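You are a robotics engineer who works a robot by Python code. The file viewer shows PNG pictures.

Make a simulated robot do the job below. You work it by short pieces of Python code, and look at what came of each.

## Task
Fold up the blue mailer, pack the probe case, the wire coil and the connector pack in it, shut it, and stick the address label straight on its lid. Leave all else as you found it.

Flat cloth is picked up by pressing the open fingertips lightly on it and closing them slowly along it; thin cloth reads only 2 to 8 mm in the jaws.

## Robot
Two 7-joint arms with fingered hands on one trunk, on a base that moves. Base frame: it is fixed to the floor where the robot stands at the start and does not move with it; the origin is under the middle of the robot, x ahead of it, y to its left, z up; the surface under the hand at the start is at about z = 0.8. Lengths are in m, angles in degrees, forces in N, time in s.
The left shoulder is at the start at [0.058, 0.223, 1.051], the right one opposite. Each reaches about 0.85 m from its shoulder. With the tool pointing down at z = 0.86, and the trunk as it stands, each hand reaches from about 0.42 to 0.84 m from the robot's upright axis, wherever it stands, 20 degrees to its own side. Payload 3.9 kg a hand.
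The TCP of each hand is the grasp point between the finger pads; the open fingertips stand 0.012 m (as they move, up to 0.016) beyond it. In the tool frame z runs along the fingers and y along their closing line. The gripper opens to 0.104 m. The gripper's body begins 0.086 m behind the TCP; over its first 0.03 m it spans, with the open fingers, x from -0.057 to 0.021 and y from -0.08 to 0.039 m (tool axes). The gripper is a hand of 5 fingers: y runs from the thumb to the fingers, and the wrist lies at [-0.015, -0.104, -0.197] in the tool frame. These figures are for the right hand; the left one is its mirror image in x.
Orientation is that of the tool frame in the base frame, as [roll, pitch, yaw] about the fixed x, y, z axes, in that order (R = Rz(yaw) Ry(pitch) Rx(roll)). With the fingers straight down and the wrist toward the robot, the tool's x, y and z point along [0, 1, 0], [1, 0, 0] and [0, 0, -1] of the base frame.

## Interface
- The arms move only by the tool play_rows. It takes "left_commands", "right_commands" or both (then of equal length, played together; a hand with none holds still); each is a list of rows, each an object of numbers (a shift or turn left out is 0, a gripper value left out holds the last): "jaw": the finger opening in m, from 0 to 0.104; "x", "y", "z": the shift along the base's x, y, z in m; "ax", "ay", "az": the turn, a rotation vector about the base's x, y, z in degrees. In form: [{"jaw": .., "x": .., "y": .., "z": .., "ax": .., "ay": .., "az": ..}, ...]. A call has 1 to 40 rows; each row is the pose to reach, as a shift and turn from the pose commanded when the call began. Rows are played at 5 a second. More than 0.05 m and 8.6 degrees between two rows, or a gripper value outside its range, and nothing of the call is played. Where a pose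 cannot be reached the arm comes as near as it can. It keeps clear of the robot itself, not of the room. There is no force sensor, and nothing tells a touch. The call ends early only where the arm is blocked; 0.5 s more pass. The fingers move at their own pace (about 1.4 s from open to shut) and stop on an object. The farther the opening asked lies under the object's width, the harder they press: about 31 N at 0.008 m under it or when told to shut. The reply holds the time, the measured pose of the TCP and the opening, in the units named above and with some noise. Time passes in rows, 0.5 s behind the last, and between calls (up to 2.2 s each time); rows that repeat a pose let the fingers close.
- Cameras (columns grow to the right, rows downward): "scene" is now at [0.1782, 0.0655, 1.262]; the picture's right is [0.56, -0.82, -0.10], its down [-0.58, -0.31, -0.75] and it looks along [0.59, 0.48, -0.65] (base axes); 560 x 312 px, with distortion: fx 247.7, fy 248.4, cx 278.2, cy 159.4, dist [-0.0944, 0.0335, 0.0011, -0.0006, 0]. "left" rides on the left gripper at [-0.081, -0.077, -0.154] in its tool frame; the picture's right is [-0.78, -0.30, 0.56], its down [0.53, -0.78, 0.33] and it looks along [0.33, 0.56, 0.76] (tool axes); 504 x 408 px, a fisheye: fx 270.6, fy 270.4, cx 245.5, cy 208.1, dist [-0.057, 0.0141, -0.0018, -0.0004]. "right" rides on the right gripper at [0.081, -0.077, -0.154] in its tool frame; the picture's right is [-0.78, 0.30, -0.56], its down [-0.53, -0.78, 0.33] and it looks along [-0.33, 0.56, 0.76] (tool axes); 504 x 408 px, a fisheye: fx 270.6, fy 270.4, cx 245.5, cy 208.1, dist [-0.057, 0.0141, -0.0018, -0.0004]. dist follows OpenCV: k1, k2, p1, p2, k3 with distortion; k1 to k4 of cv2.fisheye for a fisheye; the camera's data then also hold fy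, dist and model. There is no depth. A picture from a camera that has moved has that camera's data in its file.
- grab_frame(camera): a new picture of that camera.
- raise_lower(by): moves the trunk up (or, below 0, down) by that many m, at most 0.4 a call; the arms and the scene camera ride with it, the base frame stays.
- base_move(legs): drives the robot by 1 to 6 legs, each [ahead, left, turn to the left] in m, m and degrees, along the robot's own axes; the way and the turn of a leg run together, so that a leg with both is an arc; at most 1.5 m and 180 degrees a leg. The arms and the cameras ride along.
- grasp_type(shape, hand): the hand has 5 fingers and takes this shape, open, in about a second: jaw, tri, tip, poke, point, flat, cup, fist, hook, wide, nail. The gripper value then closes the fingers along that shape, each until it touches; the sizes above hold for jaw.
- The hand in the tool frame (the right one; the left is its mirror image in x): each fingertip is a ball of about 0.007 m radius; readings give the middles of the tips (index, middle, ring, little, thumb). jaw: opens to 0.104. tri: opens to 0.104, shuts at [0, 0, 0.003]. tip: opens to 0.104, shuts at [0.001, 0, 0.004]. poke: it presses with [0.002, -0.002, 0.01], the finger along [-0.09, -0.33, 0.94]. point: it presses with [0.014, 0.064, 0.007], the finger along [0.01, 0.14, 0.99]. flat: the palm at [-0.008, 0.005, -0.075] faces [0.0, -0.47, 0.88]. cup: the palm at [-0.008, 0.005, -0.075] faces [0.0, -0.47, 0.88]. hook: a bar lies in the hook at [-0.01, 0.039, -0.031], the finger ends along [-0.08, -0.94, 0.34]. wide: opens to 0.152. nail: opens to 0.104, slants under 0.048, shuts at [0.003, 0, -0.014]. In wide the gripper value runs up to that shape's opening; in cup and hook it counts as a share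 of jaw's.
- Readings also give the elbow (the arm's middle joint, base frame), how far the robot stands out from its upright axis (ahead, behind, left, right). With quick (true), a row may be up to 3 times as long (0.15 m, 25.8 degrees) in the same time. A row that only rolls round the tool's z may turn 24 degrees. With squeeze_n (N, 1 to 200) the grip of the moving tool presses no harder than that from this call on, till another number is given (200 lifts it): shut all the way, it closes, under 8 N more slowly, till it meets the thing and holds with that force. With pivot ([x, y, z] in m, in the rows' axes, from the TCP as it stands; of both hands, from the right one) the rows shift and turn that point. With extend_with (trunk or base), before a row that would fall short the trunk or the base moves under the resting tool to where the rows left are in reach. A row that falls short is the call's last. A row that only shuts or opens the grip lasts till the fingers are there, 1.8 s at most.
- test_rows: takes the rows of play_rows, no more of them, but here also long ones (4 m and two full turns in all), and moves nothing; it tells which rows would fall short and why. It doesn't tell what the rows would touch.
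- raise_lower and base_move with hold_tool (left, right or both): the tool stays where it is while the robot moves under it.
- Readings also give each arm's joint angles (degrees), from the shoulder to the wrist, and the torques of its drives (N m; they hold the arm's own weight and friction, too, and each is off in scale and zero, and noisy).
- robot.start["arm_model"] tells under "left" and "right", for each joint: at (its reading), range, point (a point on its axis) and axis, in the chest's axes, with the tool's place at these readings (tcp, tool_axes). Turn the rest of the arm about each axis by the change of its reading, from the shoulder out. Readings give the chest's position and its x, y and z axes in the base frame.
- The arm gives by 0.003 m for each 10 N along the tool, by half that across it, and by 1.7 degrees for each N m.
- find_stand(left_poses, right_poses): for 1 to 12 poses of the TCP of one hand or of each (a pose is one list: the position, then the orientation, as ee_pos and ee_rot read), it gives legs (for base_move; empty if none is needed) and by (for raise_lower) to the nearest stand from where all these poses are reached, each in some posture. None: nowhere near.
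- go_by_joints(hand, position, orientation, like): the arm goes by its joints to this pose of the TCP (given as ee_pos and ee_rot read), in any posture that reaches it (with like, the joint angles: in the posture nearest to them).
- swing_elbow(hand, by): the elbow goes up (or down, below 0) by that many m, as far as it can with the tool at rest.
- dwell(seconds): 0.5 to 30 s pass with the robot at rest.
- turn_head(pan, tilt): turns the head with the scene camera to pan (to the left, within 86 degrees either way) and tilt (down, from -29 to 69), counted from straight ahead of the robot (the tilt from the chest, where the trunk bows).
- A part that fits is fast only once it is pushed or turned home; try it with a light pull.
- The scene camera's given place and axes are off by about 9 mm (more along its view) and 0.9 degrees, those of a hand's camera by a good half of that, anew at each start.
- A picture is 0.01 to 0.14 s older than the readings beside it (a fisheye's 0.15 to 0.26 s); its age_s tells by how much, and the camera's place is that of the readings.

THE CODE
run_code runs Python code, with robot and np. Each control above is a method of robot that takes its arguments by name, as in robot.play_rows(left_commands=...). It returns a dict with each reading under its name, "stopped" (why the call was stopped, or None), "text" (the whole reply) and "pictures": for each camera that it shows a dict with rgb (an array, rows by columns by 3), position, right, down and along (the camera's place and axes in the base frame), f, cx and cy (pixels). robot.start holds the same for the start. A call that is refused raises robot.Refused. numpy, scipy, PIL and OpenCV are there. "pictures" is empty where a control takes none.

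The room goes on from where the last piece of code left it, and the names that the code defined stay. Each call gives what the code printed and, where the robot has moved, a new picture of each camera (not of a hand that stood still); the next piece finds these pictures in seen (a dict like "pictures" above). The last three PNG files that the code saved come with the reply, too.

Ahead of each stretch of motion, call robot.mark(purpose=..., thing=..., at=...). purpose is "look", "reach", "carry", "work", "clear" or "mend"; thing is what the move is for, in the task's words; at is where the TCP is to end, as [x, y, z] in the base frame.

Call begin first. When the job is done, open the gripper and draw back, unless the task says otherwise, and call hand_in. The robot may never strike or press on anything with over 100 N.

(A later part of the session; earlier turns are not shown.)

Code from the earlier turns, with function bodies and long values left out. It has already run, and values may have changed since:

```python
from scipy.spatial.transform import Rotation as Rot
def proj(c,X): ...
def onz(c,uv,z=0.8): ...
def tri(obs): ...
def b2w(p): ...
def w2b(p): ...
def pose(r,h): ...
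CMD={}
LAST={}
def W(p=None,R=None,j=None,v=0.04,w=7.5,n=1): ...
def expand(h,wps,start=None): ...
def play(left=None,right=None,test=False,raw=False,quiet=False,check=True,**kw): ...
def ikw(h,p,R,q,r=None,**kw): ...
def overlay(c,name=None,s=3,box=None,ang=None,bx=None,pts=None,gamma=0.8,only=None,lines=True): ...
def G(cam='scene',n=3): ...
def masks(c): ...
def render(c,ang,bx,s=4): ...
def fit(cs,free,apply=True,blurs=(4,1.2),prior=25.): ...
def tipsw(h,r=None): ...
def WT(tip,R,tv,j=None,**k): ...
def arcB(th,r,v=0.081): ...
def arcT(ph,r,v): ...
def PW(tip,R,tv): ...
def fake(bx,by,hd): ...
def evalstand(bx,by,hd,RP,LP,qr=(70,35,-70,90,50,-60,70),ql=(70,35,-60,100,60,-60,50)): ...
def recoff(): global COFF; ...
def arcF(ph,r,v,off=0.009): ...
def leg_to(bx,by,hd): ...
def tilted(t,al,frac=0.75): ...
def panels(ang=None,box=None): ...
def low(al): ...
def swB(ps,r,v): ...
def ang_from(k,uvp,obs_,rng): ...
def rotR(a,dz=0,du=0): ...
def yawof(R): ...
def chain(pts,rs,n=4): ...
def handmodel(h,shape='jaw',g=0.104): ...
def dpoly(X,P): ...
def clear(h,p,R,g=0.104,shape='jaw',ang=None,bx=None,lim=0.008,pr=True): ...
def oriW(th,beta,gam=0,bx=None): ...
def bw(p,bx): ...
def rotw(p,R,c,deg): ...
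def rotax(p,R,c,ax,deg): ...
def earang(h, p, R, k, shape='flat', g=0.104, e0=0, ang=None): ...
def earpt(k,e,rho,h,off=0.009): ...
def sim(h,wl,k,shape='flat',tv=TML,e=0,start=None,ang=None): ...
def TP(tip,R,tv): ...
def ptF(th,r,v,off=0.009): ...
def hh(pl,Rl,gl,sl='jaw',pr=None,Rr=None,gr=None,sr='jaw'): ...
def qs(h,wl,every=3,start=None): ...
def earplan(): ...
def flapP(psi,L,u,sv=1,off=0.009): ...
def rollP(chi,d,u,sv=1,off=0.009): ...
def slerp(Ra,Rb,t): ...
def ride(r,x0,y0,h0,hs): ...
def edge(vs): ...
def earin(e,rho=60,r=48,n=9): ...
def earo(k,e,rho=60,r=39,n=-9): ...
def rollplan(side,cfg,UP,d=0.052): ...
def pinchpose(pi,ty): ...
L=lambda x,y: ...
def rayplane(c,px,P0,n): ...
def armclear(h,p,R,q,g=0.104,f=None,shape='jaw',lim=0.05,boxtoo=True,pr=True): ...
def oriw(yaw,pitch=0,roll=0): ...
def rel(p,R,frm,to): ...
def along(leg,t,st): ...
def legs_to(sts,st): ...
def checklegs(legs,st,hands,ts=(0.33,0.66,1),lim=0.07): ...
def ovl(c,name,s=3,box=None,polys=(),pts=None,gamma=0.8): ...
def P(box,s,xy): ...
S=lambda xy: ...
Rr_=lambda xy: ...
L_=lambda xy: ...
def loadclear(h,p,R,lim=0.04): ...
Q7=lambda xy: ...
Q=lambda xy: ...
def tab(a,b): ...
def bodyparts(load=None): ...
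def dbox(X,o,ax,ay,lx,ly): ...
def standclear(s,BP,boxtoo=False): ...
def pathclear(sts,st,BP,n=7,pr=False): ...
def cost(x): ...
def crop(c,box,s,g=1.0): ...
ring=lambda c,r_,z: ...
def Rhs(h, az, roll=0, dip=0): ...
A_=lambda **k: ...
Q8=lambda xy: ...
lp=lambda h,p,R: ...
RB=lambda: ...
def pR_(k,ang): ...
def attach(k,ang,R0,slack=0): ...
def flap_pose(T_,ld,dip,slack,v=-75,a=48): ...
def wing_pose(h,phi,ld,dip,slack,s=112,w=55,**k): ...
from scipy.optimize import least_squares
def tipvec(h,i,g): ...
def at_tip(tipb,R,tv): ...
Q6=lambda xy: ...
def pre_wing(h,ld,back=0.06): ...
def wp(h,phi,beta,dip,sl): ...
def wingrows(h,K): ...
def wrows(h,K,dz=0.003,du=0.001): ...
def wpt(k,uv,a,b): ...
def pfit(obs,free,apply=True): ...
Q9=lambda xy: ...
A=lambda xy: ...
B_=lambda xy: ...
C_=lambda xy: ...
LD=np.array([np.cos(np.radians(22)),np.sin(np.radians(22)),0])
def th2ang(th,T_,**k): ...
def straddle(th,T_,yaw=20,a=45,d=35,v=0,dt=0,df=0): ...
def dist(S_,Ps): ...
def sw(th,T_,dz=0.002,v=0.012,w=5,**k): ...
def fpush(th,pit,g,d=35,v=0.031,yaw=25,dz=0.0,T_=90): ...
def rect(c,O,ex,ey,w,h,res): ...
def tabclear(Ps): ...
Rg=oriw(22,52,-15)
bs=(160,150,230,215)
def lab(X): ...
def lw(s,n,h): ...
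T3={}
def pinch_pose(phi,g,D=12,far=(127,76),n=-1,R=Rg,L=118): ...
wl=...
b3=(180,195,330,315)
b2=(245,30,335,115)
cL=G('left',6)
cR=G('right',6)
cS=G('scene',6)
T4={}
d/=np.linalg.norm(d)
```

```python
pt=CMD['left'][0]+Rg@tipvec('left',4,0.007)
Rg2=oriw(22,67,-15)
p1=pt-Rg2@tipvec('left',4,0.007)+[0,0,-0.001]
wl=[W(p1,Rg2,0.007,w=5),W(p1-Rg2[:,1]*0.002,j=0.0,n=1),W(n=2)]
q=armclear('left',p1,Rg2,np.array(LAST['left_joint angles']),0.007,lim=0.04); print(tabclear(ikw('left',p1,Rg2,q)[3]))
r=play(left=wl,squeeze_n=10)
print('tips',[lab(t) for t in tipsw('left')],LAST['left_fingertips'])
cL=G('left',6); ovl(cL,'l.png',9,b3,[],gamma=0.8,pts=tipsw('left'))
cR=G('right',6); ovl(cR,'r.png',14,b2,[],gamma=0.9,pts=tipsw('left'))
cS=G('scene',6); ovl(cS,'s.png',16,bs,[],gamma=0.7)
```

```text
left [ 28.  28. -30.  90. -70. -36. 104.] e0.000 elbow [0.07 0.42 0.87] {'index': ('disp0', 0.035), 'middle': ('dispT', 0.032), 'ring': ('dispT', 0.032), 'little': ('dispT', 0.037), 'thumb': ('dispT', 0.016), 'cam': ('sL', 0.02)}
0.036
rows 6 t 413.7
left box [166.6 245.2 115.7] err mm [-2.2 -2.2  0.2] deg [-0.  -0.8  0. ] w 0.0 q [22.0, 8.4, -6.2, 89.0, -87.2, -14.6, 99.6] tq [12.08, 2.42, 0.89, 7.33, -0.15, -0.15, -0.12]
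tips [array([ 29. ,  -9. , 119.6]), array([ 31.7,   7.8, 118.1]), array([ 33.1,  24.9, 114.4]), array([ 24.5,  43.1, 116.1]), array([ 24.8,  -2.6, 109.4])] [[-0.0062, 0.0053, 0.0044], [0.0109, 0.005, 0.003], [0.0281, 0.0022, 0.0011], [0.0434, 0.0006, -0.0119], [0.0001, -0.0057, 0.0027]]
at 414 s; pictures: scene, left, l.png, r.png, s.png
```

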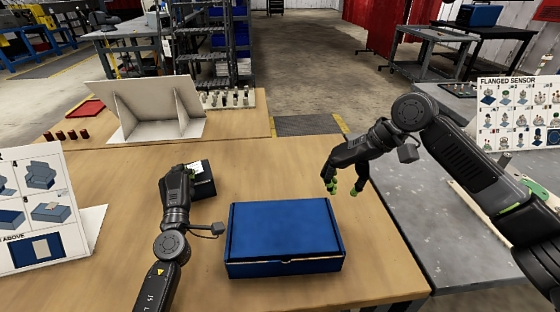

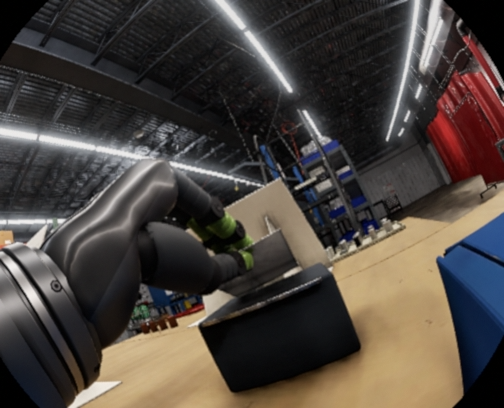

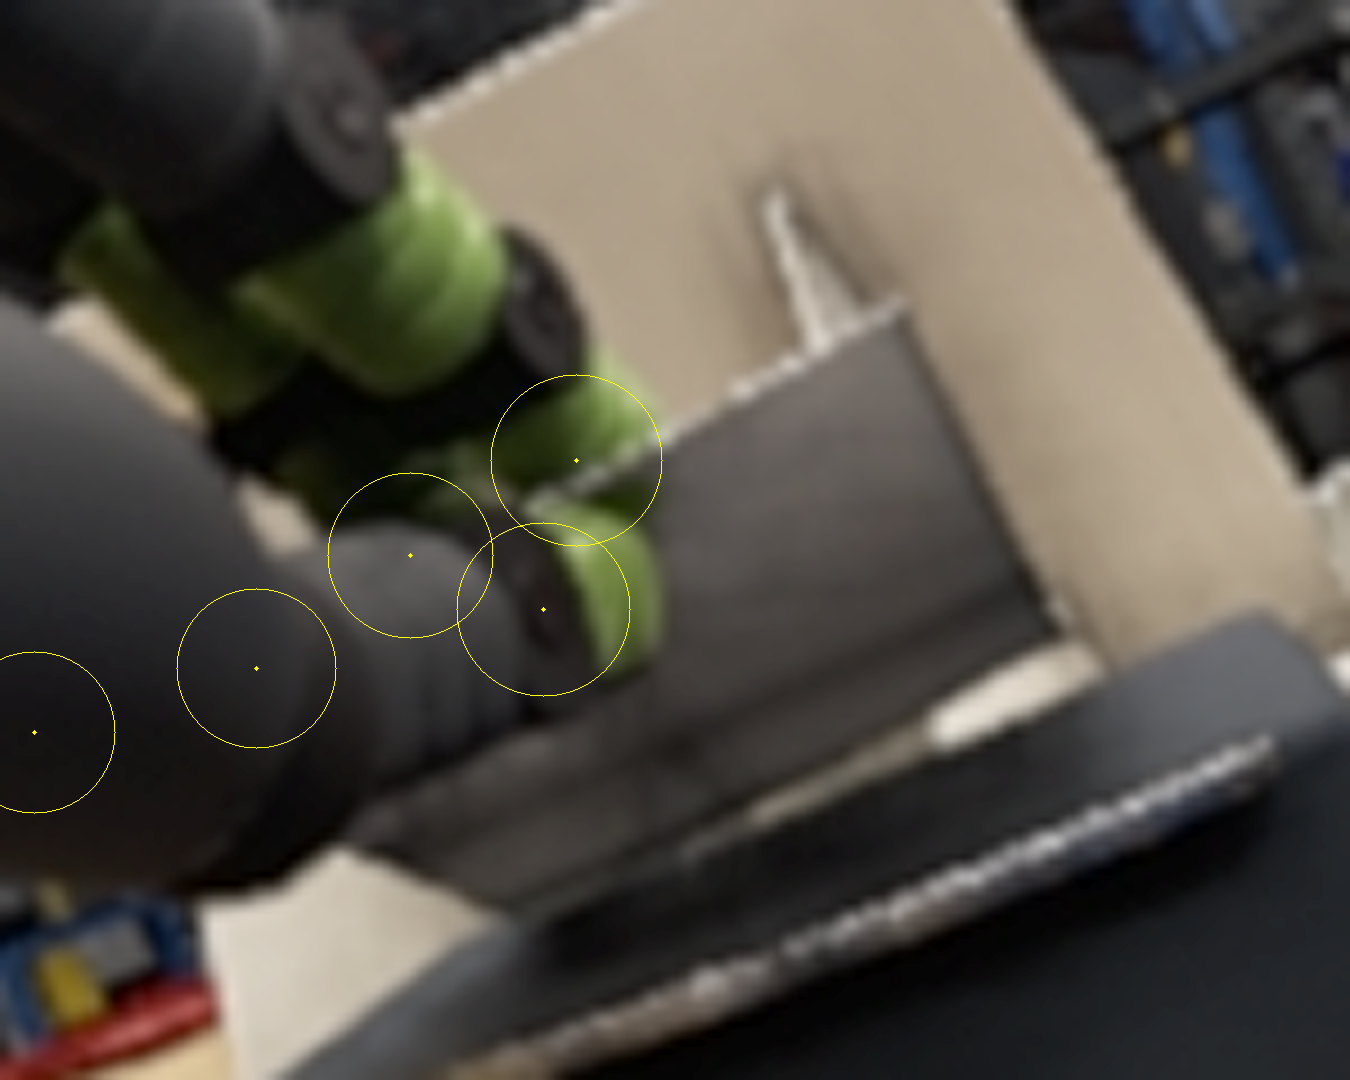

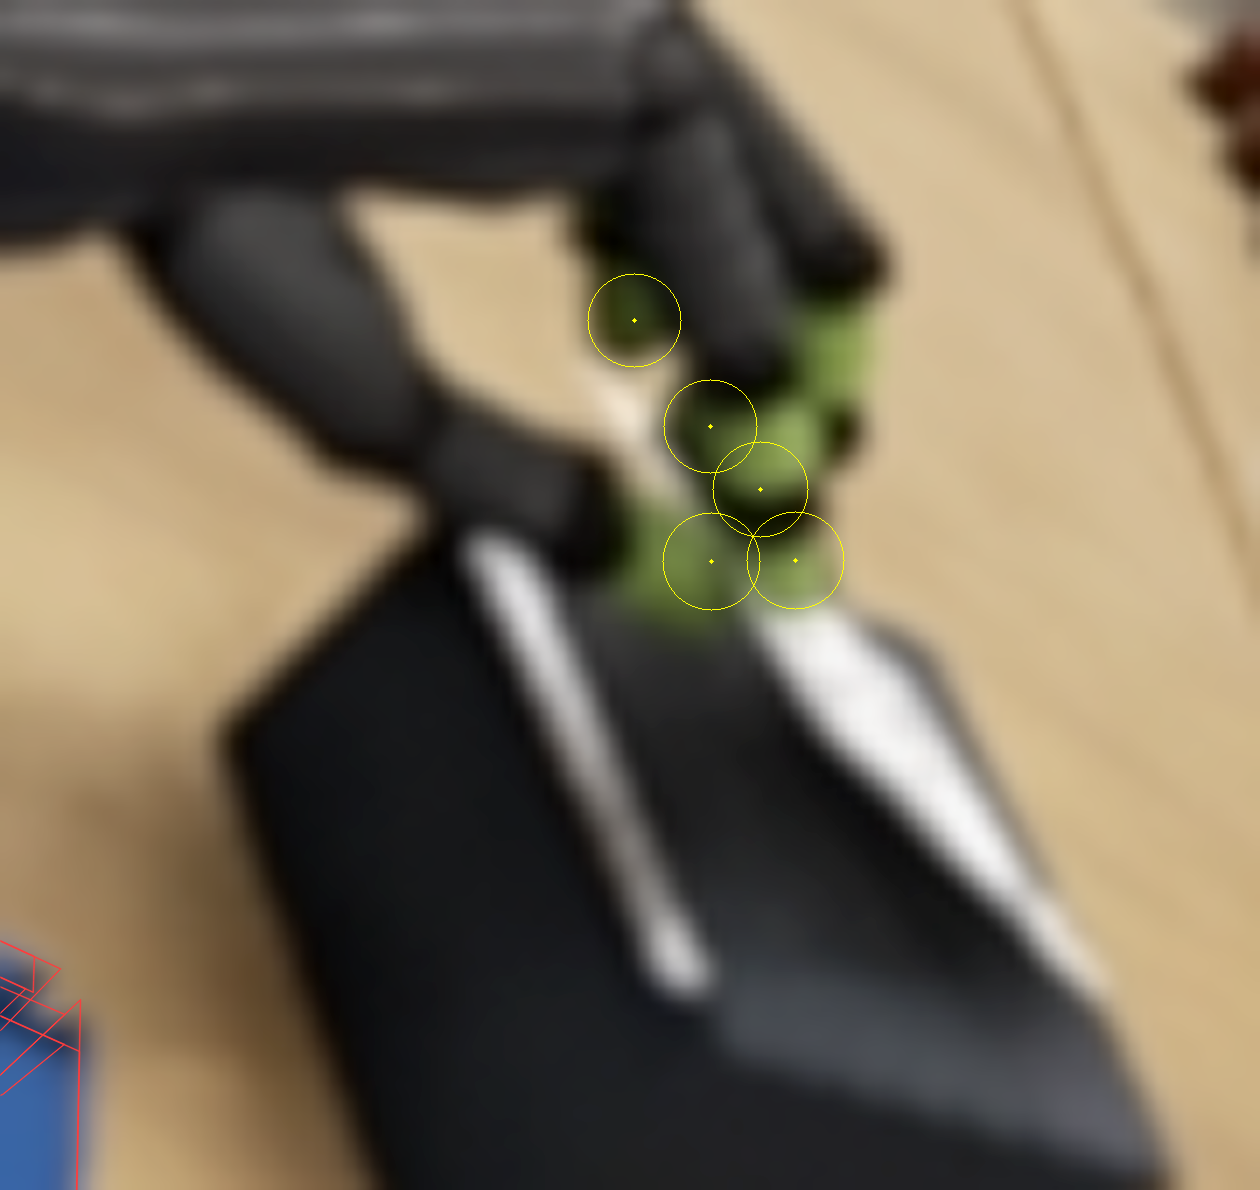

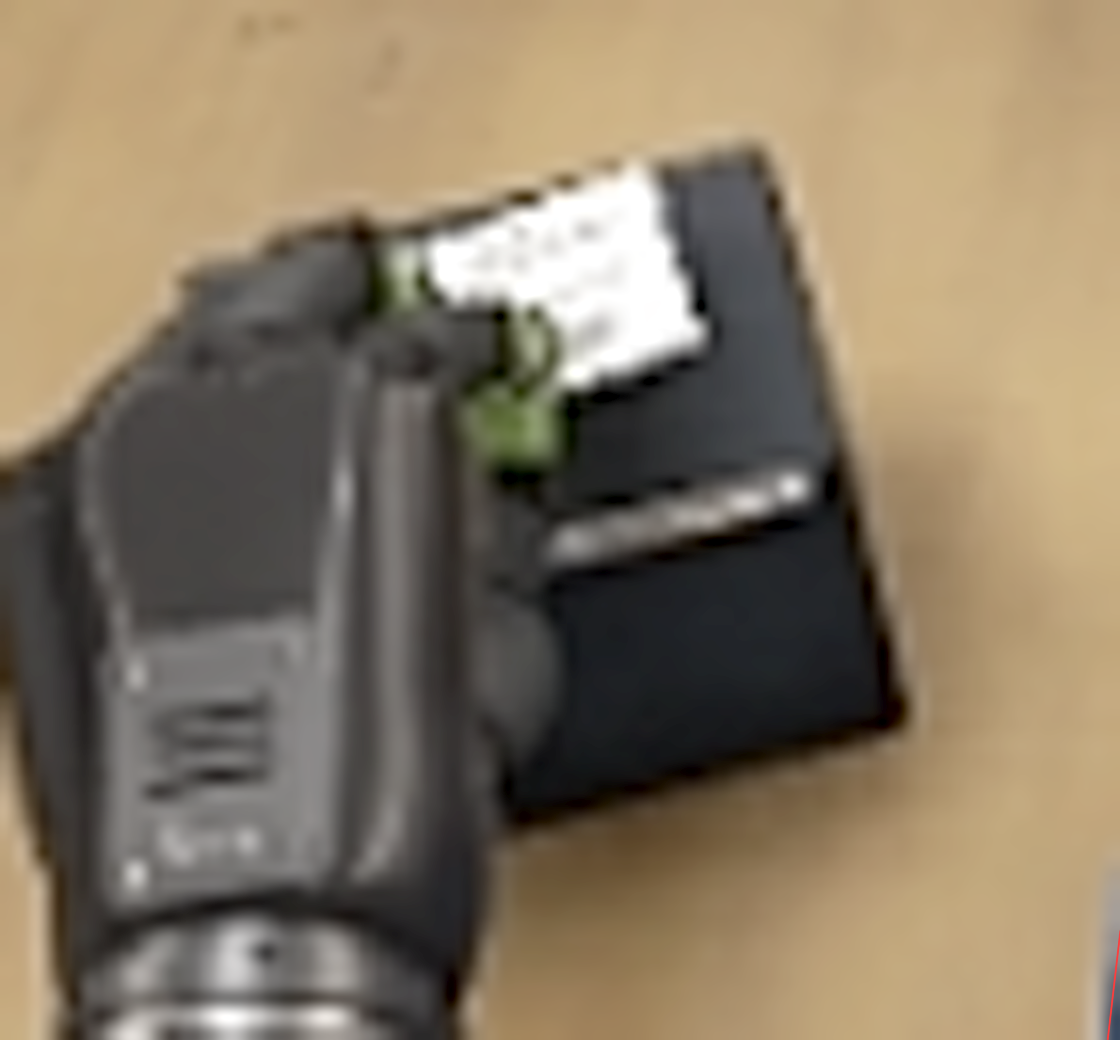

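```python
LL,LW=0.117,0.0765
LCN={'nR':(0,-LW/2),'nL':(0,LW/2),'fR':(LL,-LW/2),'fL':(LL,LW/2)}
def lpoly(o,R): return np.array([o+R@np.array([*LCN[k],0]) for k in ('nL','nR','fR','fL')])
def lfit(obs,o0,R0):
    def un(x): return o0+x[:3]/1000,Rot.from_rotvec(np.radians(x[3:])).as_matrix()@R0
    def rs(x):
        o,R=un(x); out=[]
        for c,px,k in obs:
            if isinstance(k,str): out+=list(np.ravel(proj(c,(o+R@np.array([*LCN[k],0]))[None]))[:2]-np.array(px))
            else:
                X0,X1=[o+R@np.array([*LCN[a],0]) for a in k]; L=np.array(proj(c,X0+np.linspace(0,1,25)[:,None]*(X1-X0)))[:,:2]
                i=min(23,np.argmin(np.linalg.norm((L[:-1]+L[1:])/2-px,axis=1))); d=L[i+1]-L[i]; e=np.array(px)-L[i]; out.append((d[0]*e[1]-d[1]*e[0])/np.linalg.norm(d))
        return np.r_[out,x*0.01]
    s=least_squares(rs,np.full(6,0.01)); o,R=un(s.x)
    print('res',s.fun[:-6].round(1).tolist()); return o,R
def ypr(R): return Rot.from_matrix(R).as_euler('ZYX',degrees=True).round(1)
obs=[(cL,P(b3,9,(905,300)),'nR'),(cR,P(b2,14,(820,738)),'nR'),(cS,P(bs,16,(708,335)),'nR'),(cL,P(b3,9,(1068,630)),'fR'),(cR,P(b2,14,(1115,997)),'fR'),(cS,P(bs,16,(652,163)),'fR'),
(cL,P(b3,9,(505,915)),'fL'),(cR,P(b2,14,(588,368)),'nL'),(cL,P(b3,9,(340,845)),('nL','fL')),(cL,P(b3,9,(560,490)),('nL','nR')),(cS,P(bs,16,(430,240)),('fL','fR'))]
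Lo,LR=lfit(obs,lw(20,0,118),Rot.from_euler('ZYX',[25,18,0],degrees=True).as_matrix())
print(lab(Lo),ypr(LR),[lab(x).tolist() for x in lpoly(Lo,LR)])
print('tips in label frame',((tipsw('left')-Lo)@LR*1000).round(1))
ovl(cL,'l.png',9,b3,[lpoly(Lo,LR)],gamma=0.8); ovl(cR,'r.png',14,b2,[lpoly(Lo,LR)],gamma=0.9); ovl(cS,'s.png',16,bs,[lpoly(Lo,LR)],gamma=0.7)
```

```text
res [1.2, 0.1, 0.4, -2.4, 0.2, 0.7, -0.5, 0.3, 1.4, 0.7, -0.2, 0.0, 0.6, -0.1, 0.3, -2.1, -0.7, -0.1, 0.3]
[ 17.4  -1.7 116.6] [24.4 17.8 -4.4] [[14.9, 36.4, 113.8], [19.9, -39.8, 119.4], [131.2, -35.1, 83.6], [126.2, 41.0, 78.0]]
tips in label frame [[ 9.9 -8.3  5.7]
 [13.6  8.5  6.6]
 [16.7 25.7  5. ]
 [ 8.7 44.1  5.7]
 [ 9.3 -0.8 -4.7]]
at 414 s; pictures: l.png, r.png, s.png
```

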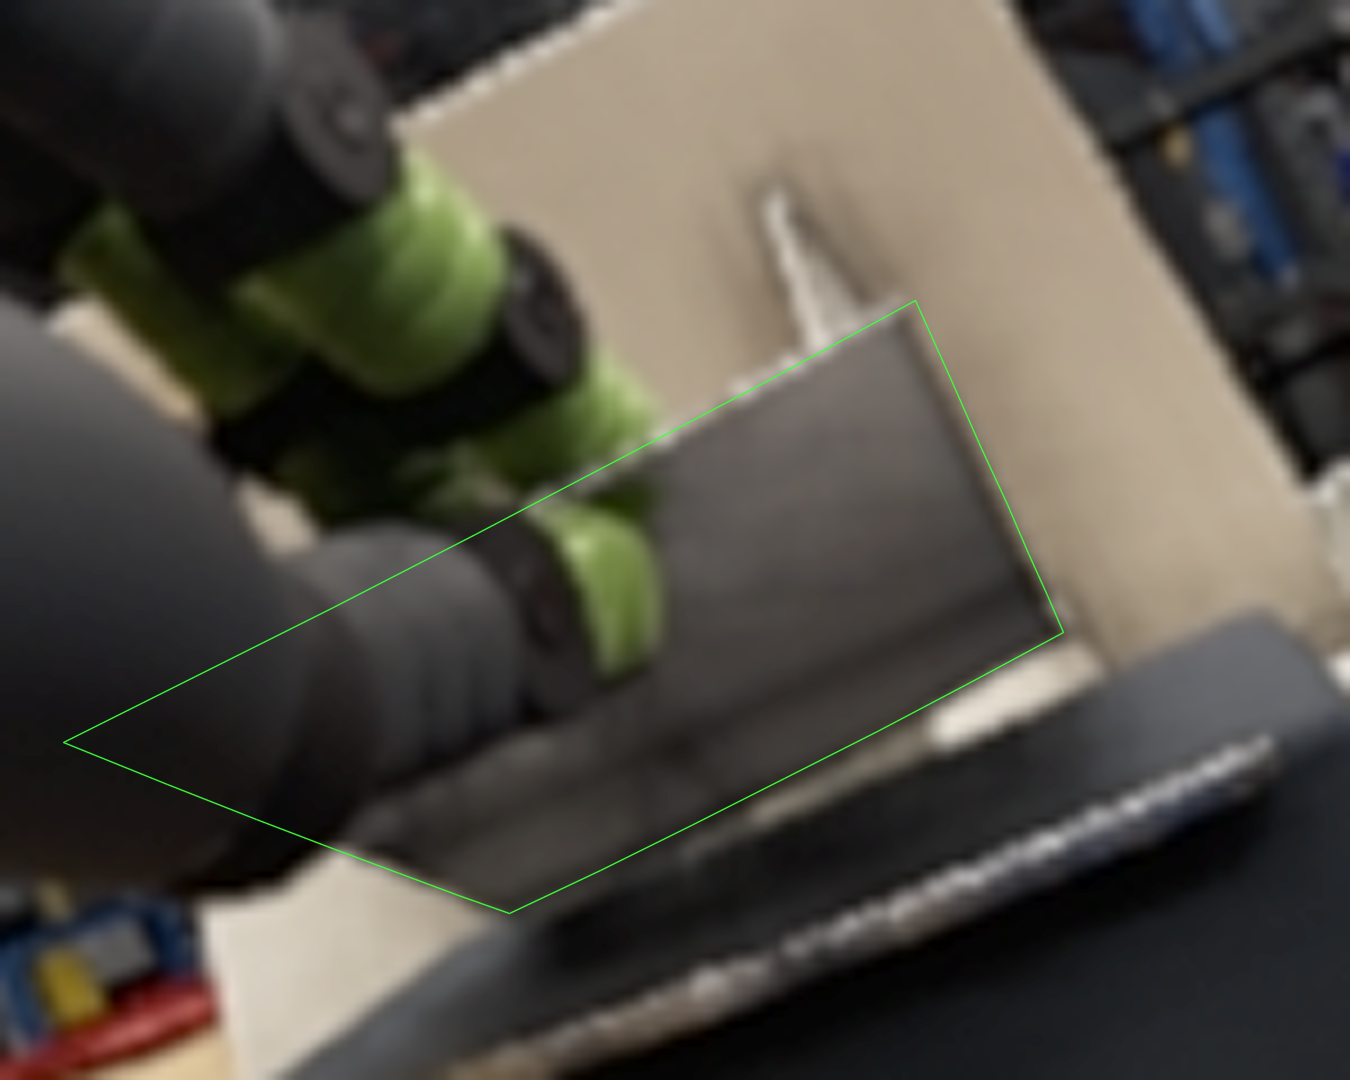

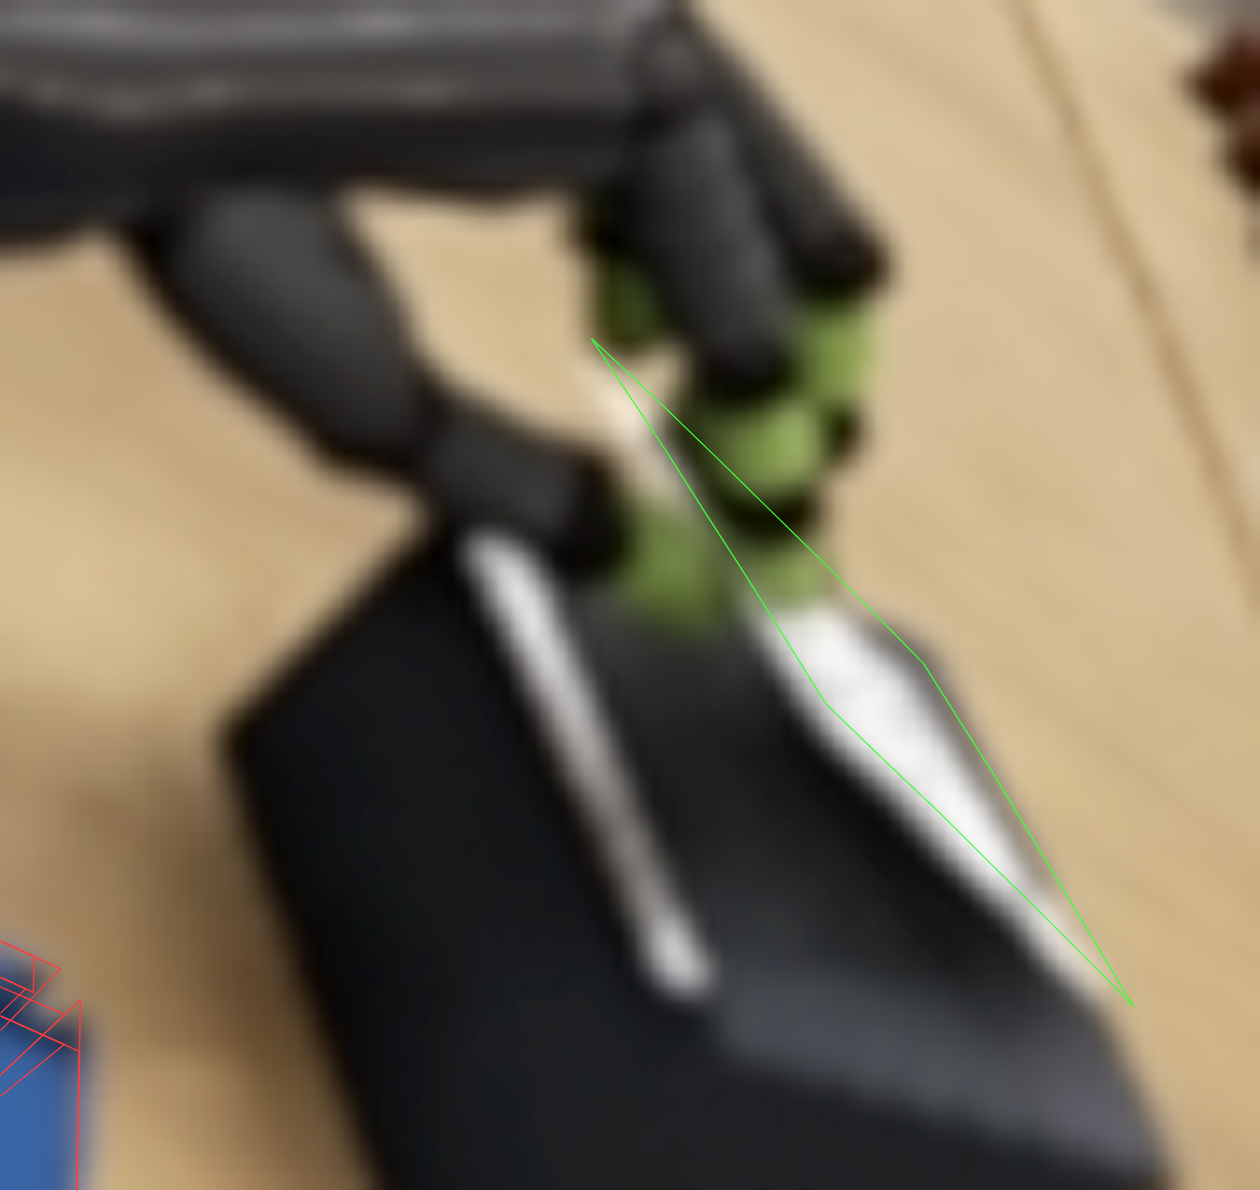

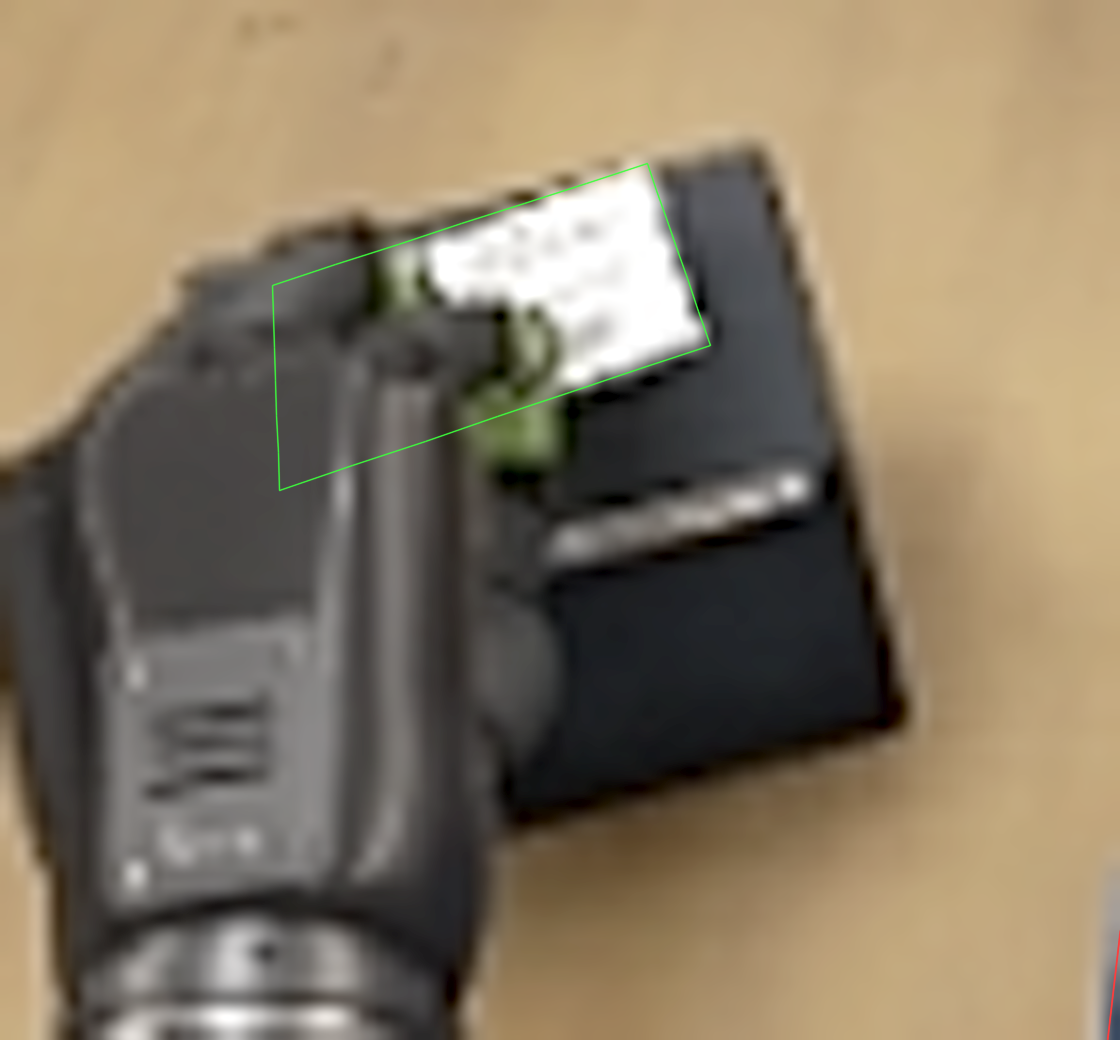

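```python
pm,Rm=pose(LAST,'left'); HO=Rm.T@(Lo-pm); HR=Rm.T@LR
def lplace(phi,dh=0,uf=61.5,v=-19,hl=80.3,yaw=0):
    Rl=RB()@Rot.from_euler('ZY',[yaw,phi],degrees=True).as_matrix()
    o=b2w(np.array([uf,v,hl+dh])/1000)-Rl@[LL,0,0]
    R=Rl@HR.T; return o-R@HO,R
for phi in (11,13,15,17):
    p,R=lplace(phi); print(phi,(w2b(p)*1000).round(1),end=' '); armclear('left',p,R,np.array([21,15,-59,119,-54,-61,73.]),0.0,lim=0.03); clear('left',p,R,0.008,lim=0.02)
ph,Rh=lplace(14,dh=14)
pmid=b2w((0.10,0.17,0.165))
wl=[W(CMD['left'][0]+[0,0,0.03]-0.005*LD,v=0.016),W(pmid,slerp(CMD['left'][1],Rh,0.35),v=0.03),W(ph+[0.005,0.02,0.025],slerp(CMD['left'][1],Rh,0.92),v=0.03),W(ph,Rh,v=0.016)]
q=np.array(LAST['left_joint angles'])
for i,(p,R,j) in enumerate(expand('left',wl)):
    pl=lpoly(p+R@HO,R@HR)
    print(i,(w2b(p)*1000).round(),'label min h',round((pl[:,2].min()-0.8)*1000),hh(p,R,0.0),end=' '); q=armclear('left',p,R,q,j,lim=0.03)
r=play(left=wl,test=True)
```

```text
11 [-46.1 -19.6 102.5] left [ 21.  20. -64. 109. -87. -53.  97.] e0.000 elbow [0.03 0.37 0.84] {'index': ('lid', 0.024), 'middle': ('lid', 0.024), 'ring': ('lid', 0.025), 'little': ('lid', 0.03), 'thumb': ('F', 0.001)}
   thumb-F:-2 thumb-lid:1 thumb-T:1
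13 [-45.3 -19.6 106.3] left [ 21.  20. -63. 111. -83. -52.  93.] e0.000 elbow [0.03 0.37 0.84] {'index': ('lid', 0.028), 'middle': ('lid', 0.027), 'ring': ('lid', 0.028), 'thumb': ('F', 0.006)}
   thumb-F:3 thumb-lid:5 thumb-T:5
15 [-44.3 -19.6 110. ] left [ 21.  19. -62. 113. -79. -51.  89.] e0.000 elbow [0.03 0.37 0.83] {'thumb': ('F', 0.011)}
   thumb-F:8 thumb-lid:10 thumb-T:10
17 [-43.2 -19.6 113.6] left [ 21.  19. -61. 114. -74. -51.  86.] e0.000 elbow [0.03 0.37 0.83] {'thumb': ('F', 0.017)}
   thumb-F:13 thumb-lid:15 thumb-T:15
0 [166. 247. 130.] label min h 92 0.237 left [ 28.  27. -29.  93. -66. -35. 100.] e0.000 elbow [0.07 0.42 0.87] {}
1 [164. 246. 145.] label min h 107 0.232 left [ 29.  29. -30.  95. -62. -37.  96.] e0.000 elbow [0.07 0.43 0.88] {}
2 [148. 227. 150.] label min h 113 0.223 left [ 28.  29. -31.  99. -61. -38.  94.] e0.000 elbow [0.06 0.43 0.88] {}
3 [132. 208. 155.] label min h 118 0.215 left [ 27.  29. -32. 103. -60. -39.  92.] e0.000 elbow [0.06 0.43 0.87] {}
4 [116. 189. 160.] label min h 124 0.209 left [ 26.  29. -33. 106. -59. -40.  90.] e0.000 elbow [0.05 0.43 0.87] {}
5 [100. 170. 165.] label min h 130 0.205 left [ 25.  29. -35. 109. -59. -41.  88.] e0.000 elbow [0.05 0.43 0.87] {}
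6 [ 83. 149. 163.] label min h 129 0.203 left [ 24.  29. -37. 111. -60. -42.  87.] e0.000 elbow [0.05 0.43 0.86] {}
7 [ 65. 127. 161.] label min h 127 0.203 left [ 23.  28. -40. 113. -62. -44.  87.] e0.000 elbow [0.04 0.42 0.86] {}
8 [ 48. 106. 158.] label min h 126 0.184 left [ 23.  27. -43. 115. -64. -45.  86.] e0.000 elbow [0.04 0.42 0.86] {}
9 [ 31.  85. 156.] label min h 124 0.163 left [ 22.  26. -46. 116. -65. -46.  85.] e0.000 elbow [0.04 0.41 0.85] {}
10 [ 14.  64. 154.] label min h 123 0.144 left [ 22.  25. -49. 117. -67. -48.  85.] e0.000 elbow [0.04 0.4  0.85] {}
11 [ -4.  42. 152.] label min h 121 0.128 left [ 22.  23. -52. 118. -69. -49.  84.] e0.000 elbow [0.03 0.4  0.85] {}
12 [-21.  21. 149.] label min h 120 0.115 left [ 21.  22. -55. 119. -71. -50.  83.] e0.000 elbow [0.03 0.39 0.84] {}
13 [-38.  -0. 147.] label min h 118 0.104 left [ 21.  20. -58. 119. -73. -51.  82.] e0.000 elbow [0.03 0.38 0.84] {}
14 [-40.  -7. 139.] label min h 110 0.103 left [ 21.  20. -59. 117. -75. -51.  84.] e0.000 elbow [0.03 0.37 0.84] {}
15 [-43. -13. 130.] label min h 102 0.102 left [ 21.  19. -60. 116. -77. -51.  86.] e0.000 elbow [0.03 0.37 0.84] {}
16 [-45. -20. 122.] label min h 94 0.102 left [ 21.  19. -62. 114. -78. -51.  88.] e0.000 elbow [0.03 0.37 0.84] {'thumb': ('F', 0.023)}
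17 rows: every row is in reach
left fingertips at the last pose, as now bent (base frame): [[0.377, 0.03, 0.926], [0.38, 0.046, 0.927], [0.381, 0.064, 0.924], [0.372, 0.081, 0.927], [0.374, 0.036, 0.916]]
at 414 s; pictures: scene
```

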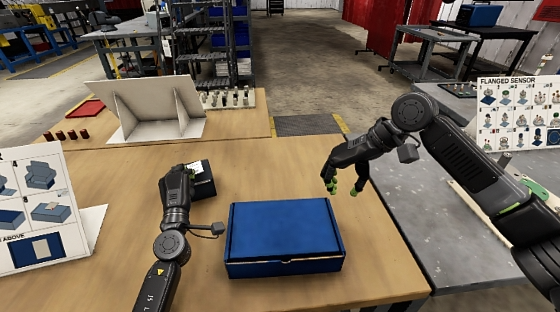

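```python
ph,Rh=lplace(15,dh=14)
wl=[W(CMD['left'][0]+[0,0,0.03]-0.005*LD,v=0.016),W(pmid,slerp(CMD['left'][1],Rh,0.35),v=0.03),W(ph+[0.005,0.02,0.025],slerp(CMD['left'][1],Rh,0.92),v=0.03),W(ph,Rh,v=0.016)]
robot.mark(purpose='carry',thing='address label',at=[float(x) for x in lplace(15)[0]])
r=play(left=wl)
print(LAST['left_fingertips'])
pm,Rm=pose(LAST,'left'); PL=lpoly(pm+Rm@HO,Rm@HR)
cL=G('left',6); cR=G('right',6); cS=G('scene',6)
b3=(130,190,430,380); b2=(70,50,280,290); bs=(215,185,355,285)
ovl(cL,'l.png',4.5,b3,[PL],gamma=0.7); ovl(cR,'r.png',5.5,b2,[PL],gamma=0.9); ovl(cS,'s.png',10,bs,[PL],gamma=0.7)
```

```text
rows 17 t 418.4
left box [-44.7 -19.1 126. ] err mm [-0.4  0.5  2. ] deg [-0.3 -0.6 -0. ] w 0.0 q [11.0, 12.2, -49.2, 113.9, -83.7, -37.5, 85.1] tq [7.24, -1.62, 1.83, 6.44, -0.73, 0.16, -0.01]
[[-0.0052, 0.0061, 0.0045], [0.0109, 0.004, 0.0031], [0.0269, 0.0012, 0.0002], [0.0434, 0.0006, -0.0119], [0.0006, -0.0049, 0.0028]]
at 418 s; pictures: scene, left, l.png, r.png, s.png
```

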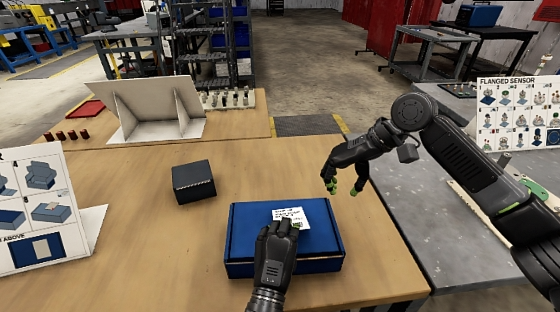

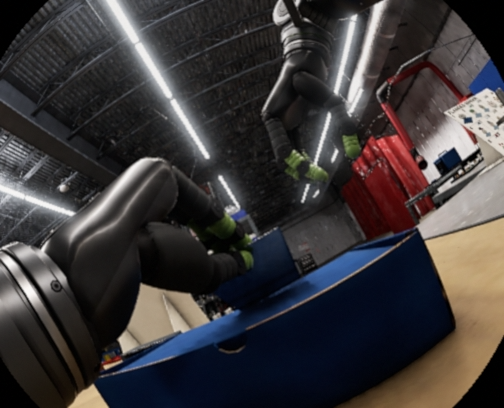

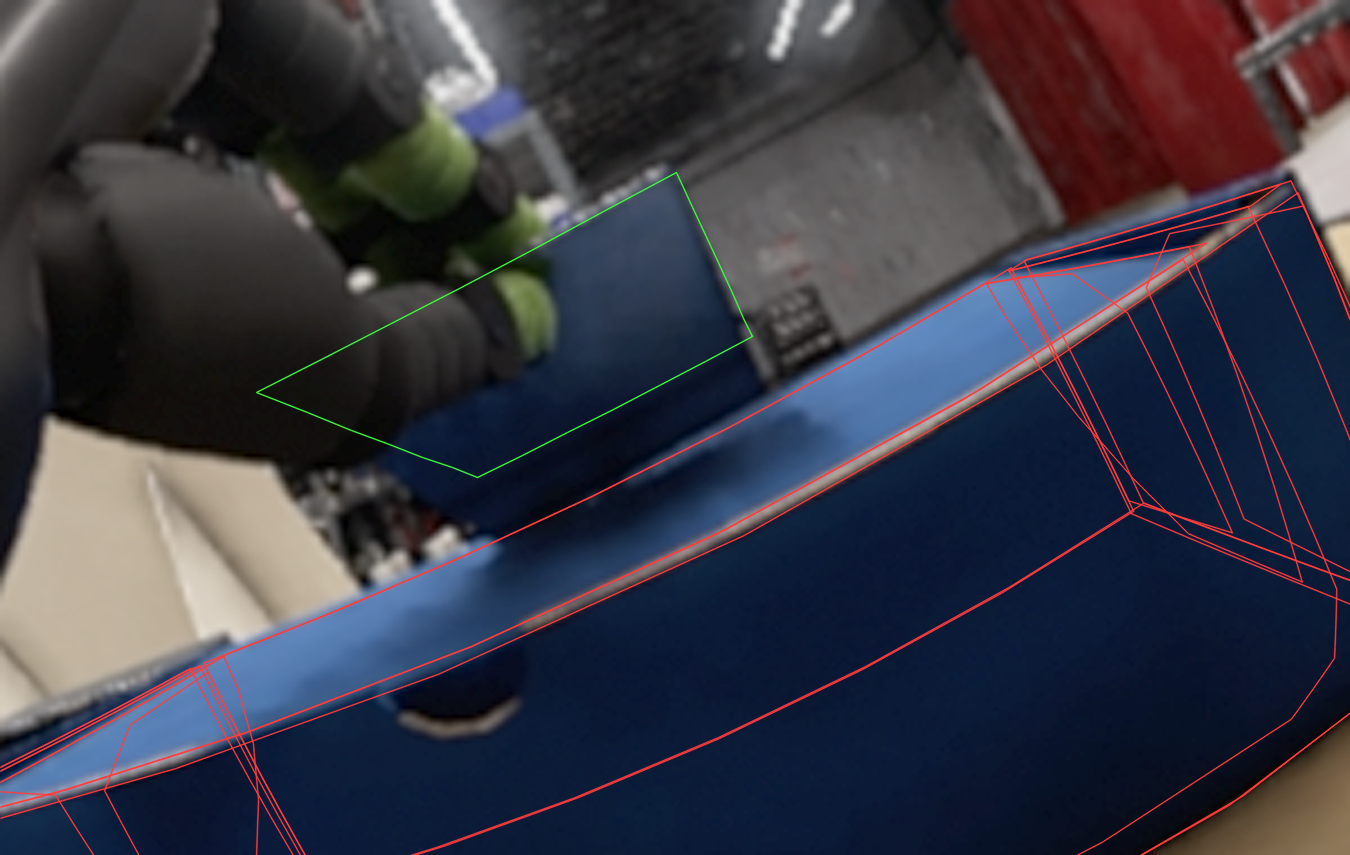

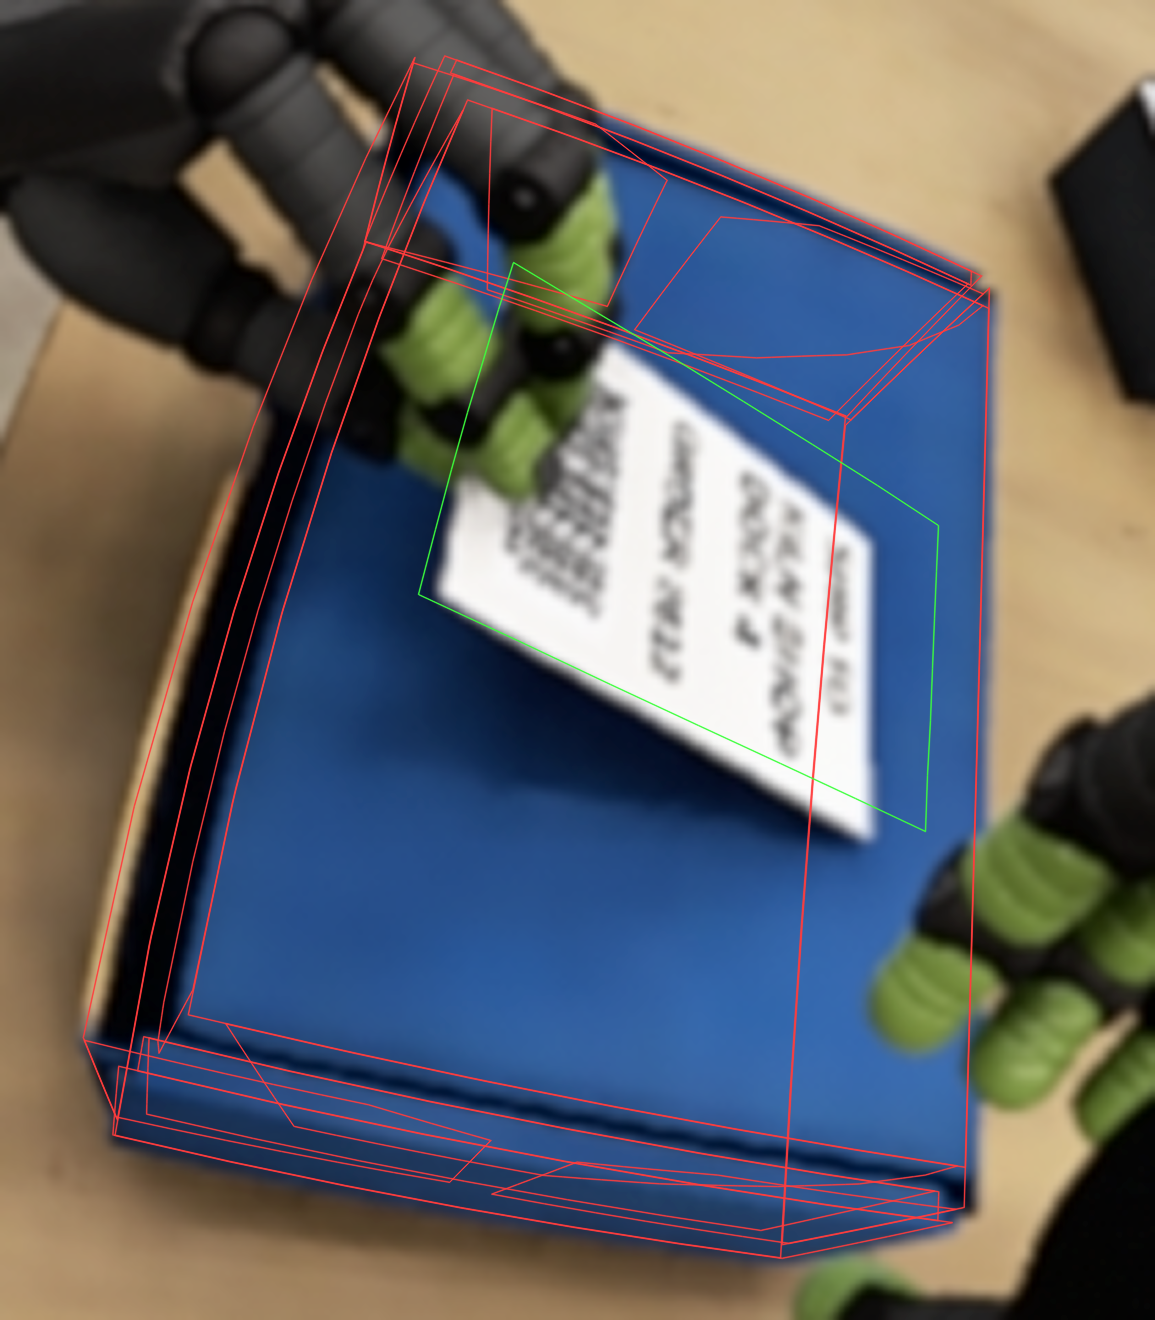

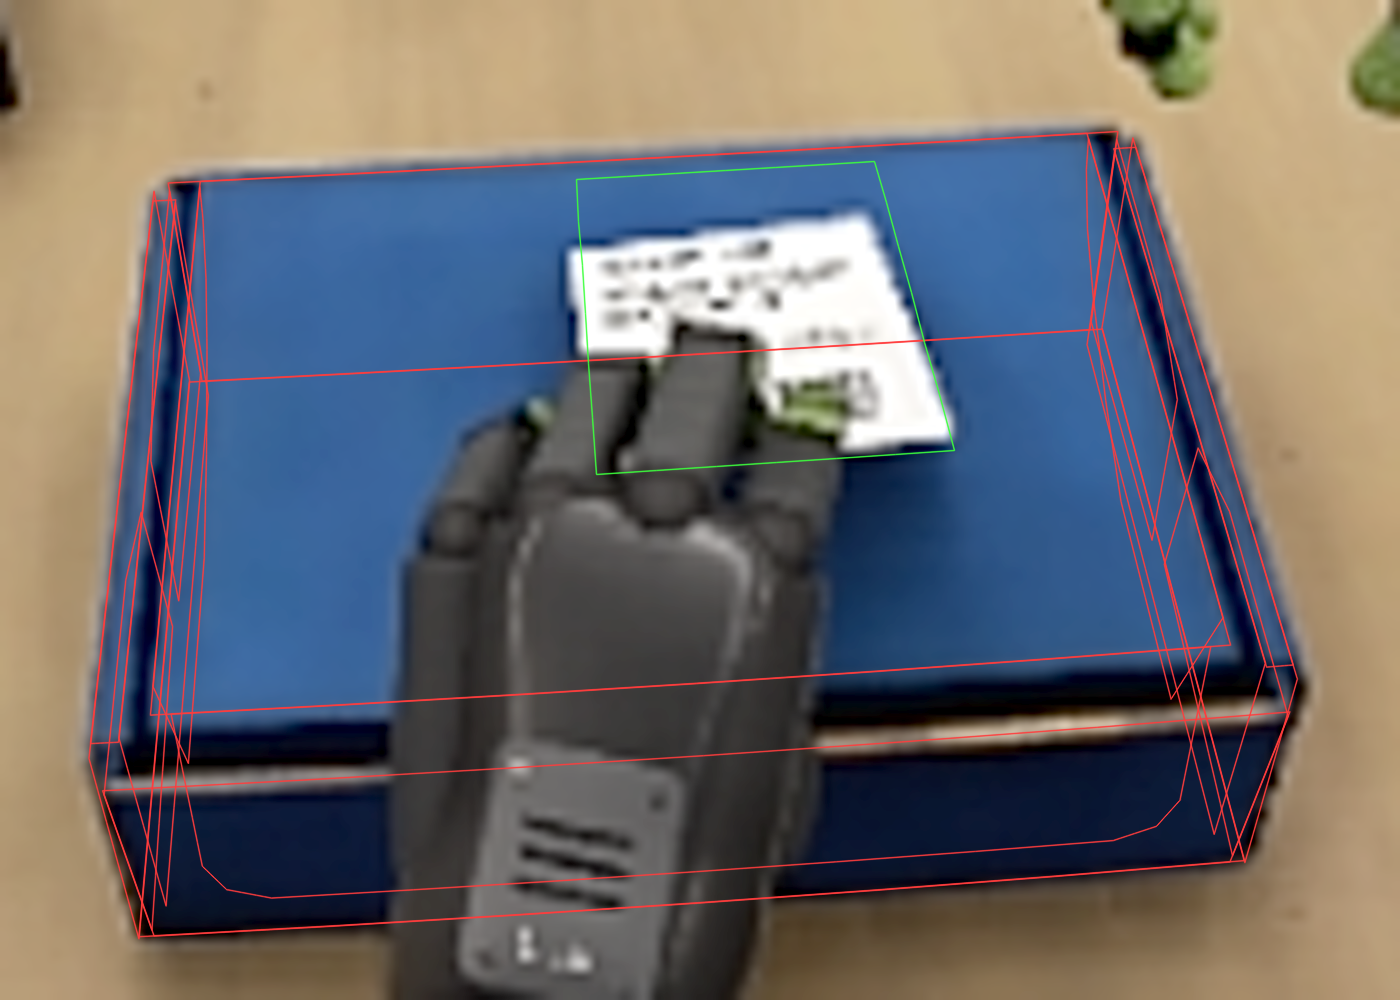

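```python
obs=[(cR,P(b2,5.5,(436,593)),'nR'),(cR,P(b2,5.5,(874,842)),'fR'),(cR,P(b2,5.5,(872,540)),'fL'),(cR,P(b2,5.5,(612,343)),('nL','fL')),(cR,P(b2,5.5,(458,482)),('nL','nR')),
(cS,P(bs,10,(566,250)),'fL'),(cS,P(bs,10,(866,212)),'fR'),(cS,P(bs,10,(957,440)),'nR'),
(cL,P(b3,4.5,(668,172)),'nR'),(cL,P(b3,4.5,(768,388)),'fR'),(cL,P(b3,4.5,(500,540)),'fL')]
Lo,LR=lfit(obs,pm+Rm@HO,Rm@HR)
print((w2b(Lo)*1000).round(1),ypr(RB().T@LR),[(w2b(x)*1000).round(1).tolist() for x in lpoly(Lo,LR)])
print('tips in label frame',((tipsw('left')-Lo)@LR*1000).round(1))
for k in ('nR','fR','fL'):
    X,e=tri([(c,px) for c,px,kk in obs if kk==k]); print(k,(w2b(X)*1000).round(1),np.round(e,4))
PL=lpoly(Lo,LR); ovl(cL,'l.png',8,(200,205,320,325),[PL],gamma=0.5); ovl(cR,'r.png',10,(130,95,245,215),[PL],gamma=0.7)
```

```text
res [-0.6, -0.4, 0.7, -0.3, 1.1, 0.9, -0.0, -0.5, 0.4, -0.6, -0.1, -0.3, -0.6, 0.1, 0.4, -0.8, 0.5, 0.8, -0.8, 1.1]
[-51.4 -17.9 126.2] [ 0.8 22.3 -3. ] [[-52.8, 20.3, 124.3], [-50.1, -56.1, 128.1], [58.1, -54.5, 83.7], [55.5, 21.9, 79.9]]
tips in label frame [[ 8.6 -8.5  7.6]
 [12.3  7.3  7.9]
 [14.5 23.7  7.5]
 [ 8.  43.   9.2]
 [ 9.4 -1.  -2.4]]
nR [-49.7 -56.4 127.9] [0.0003 0.001  0.0008]
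fR [ 56.8 -54.8  84.3] [0.0006 0.0003 0.0006]
fL [53.4 21.7 80.6] [0.0003 0.0014 0.0017]
at 418 s; pictures: l.png, r.png
```

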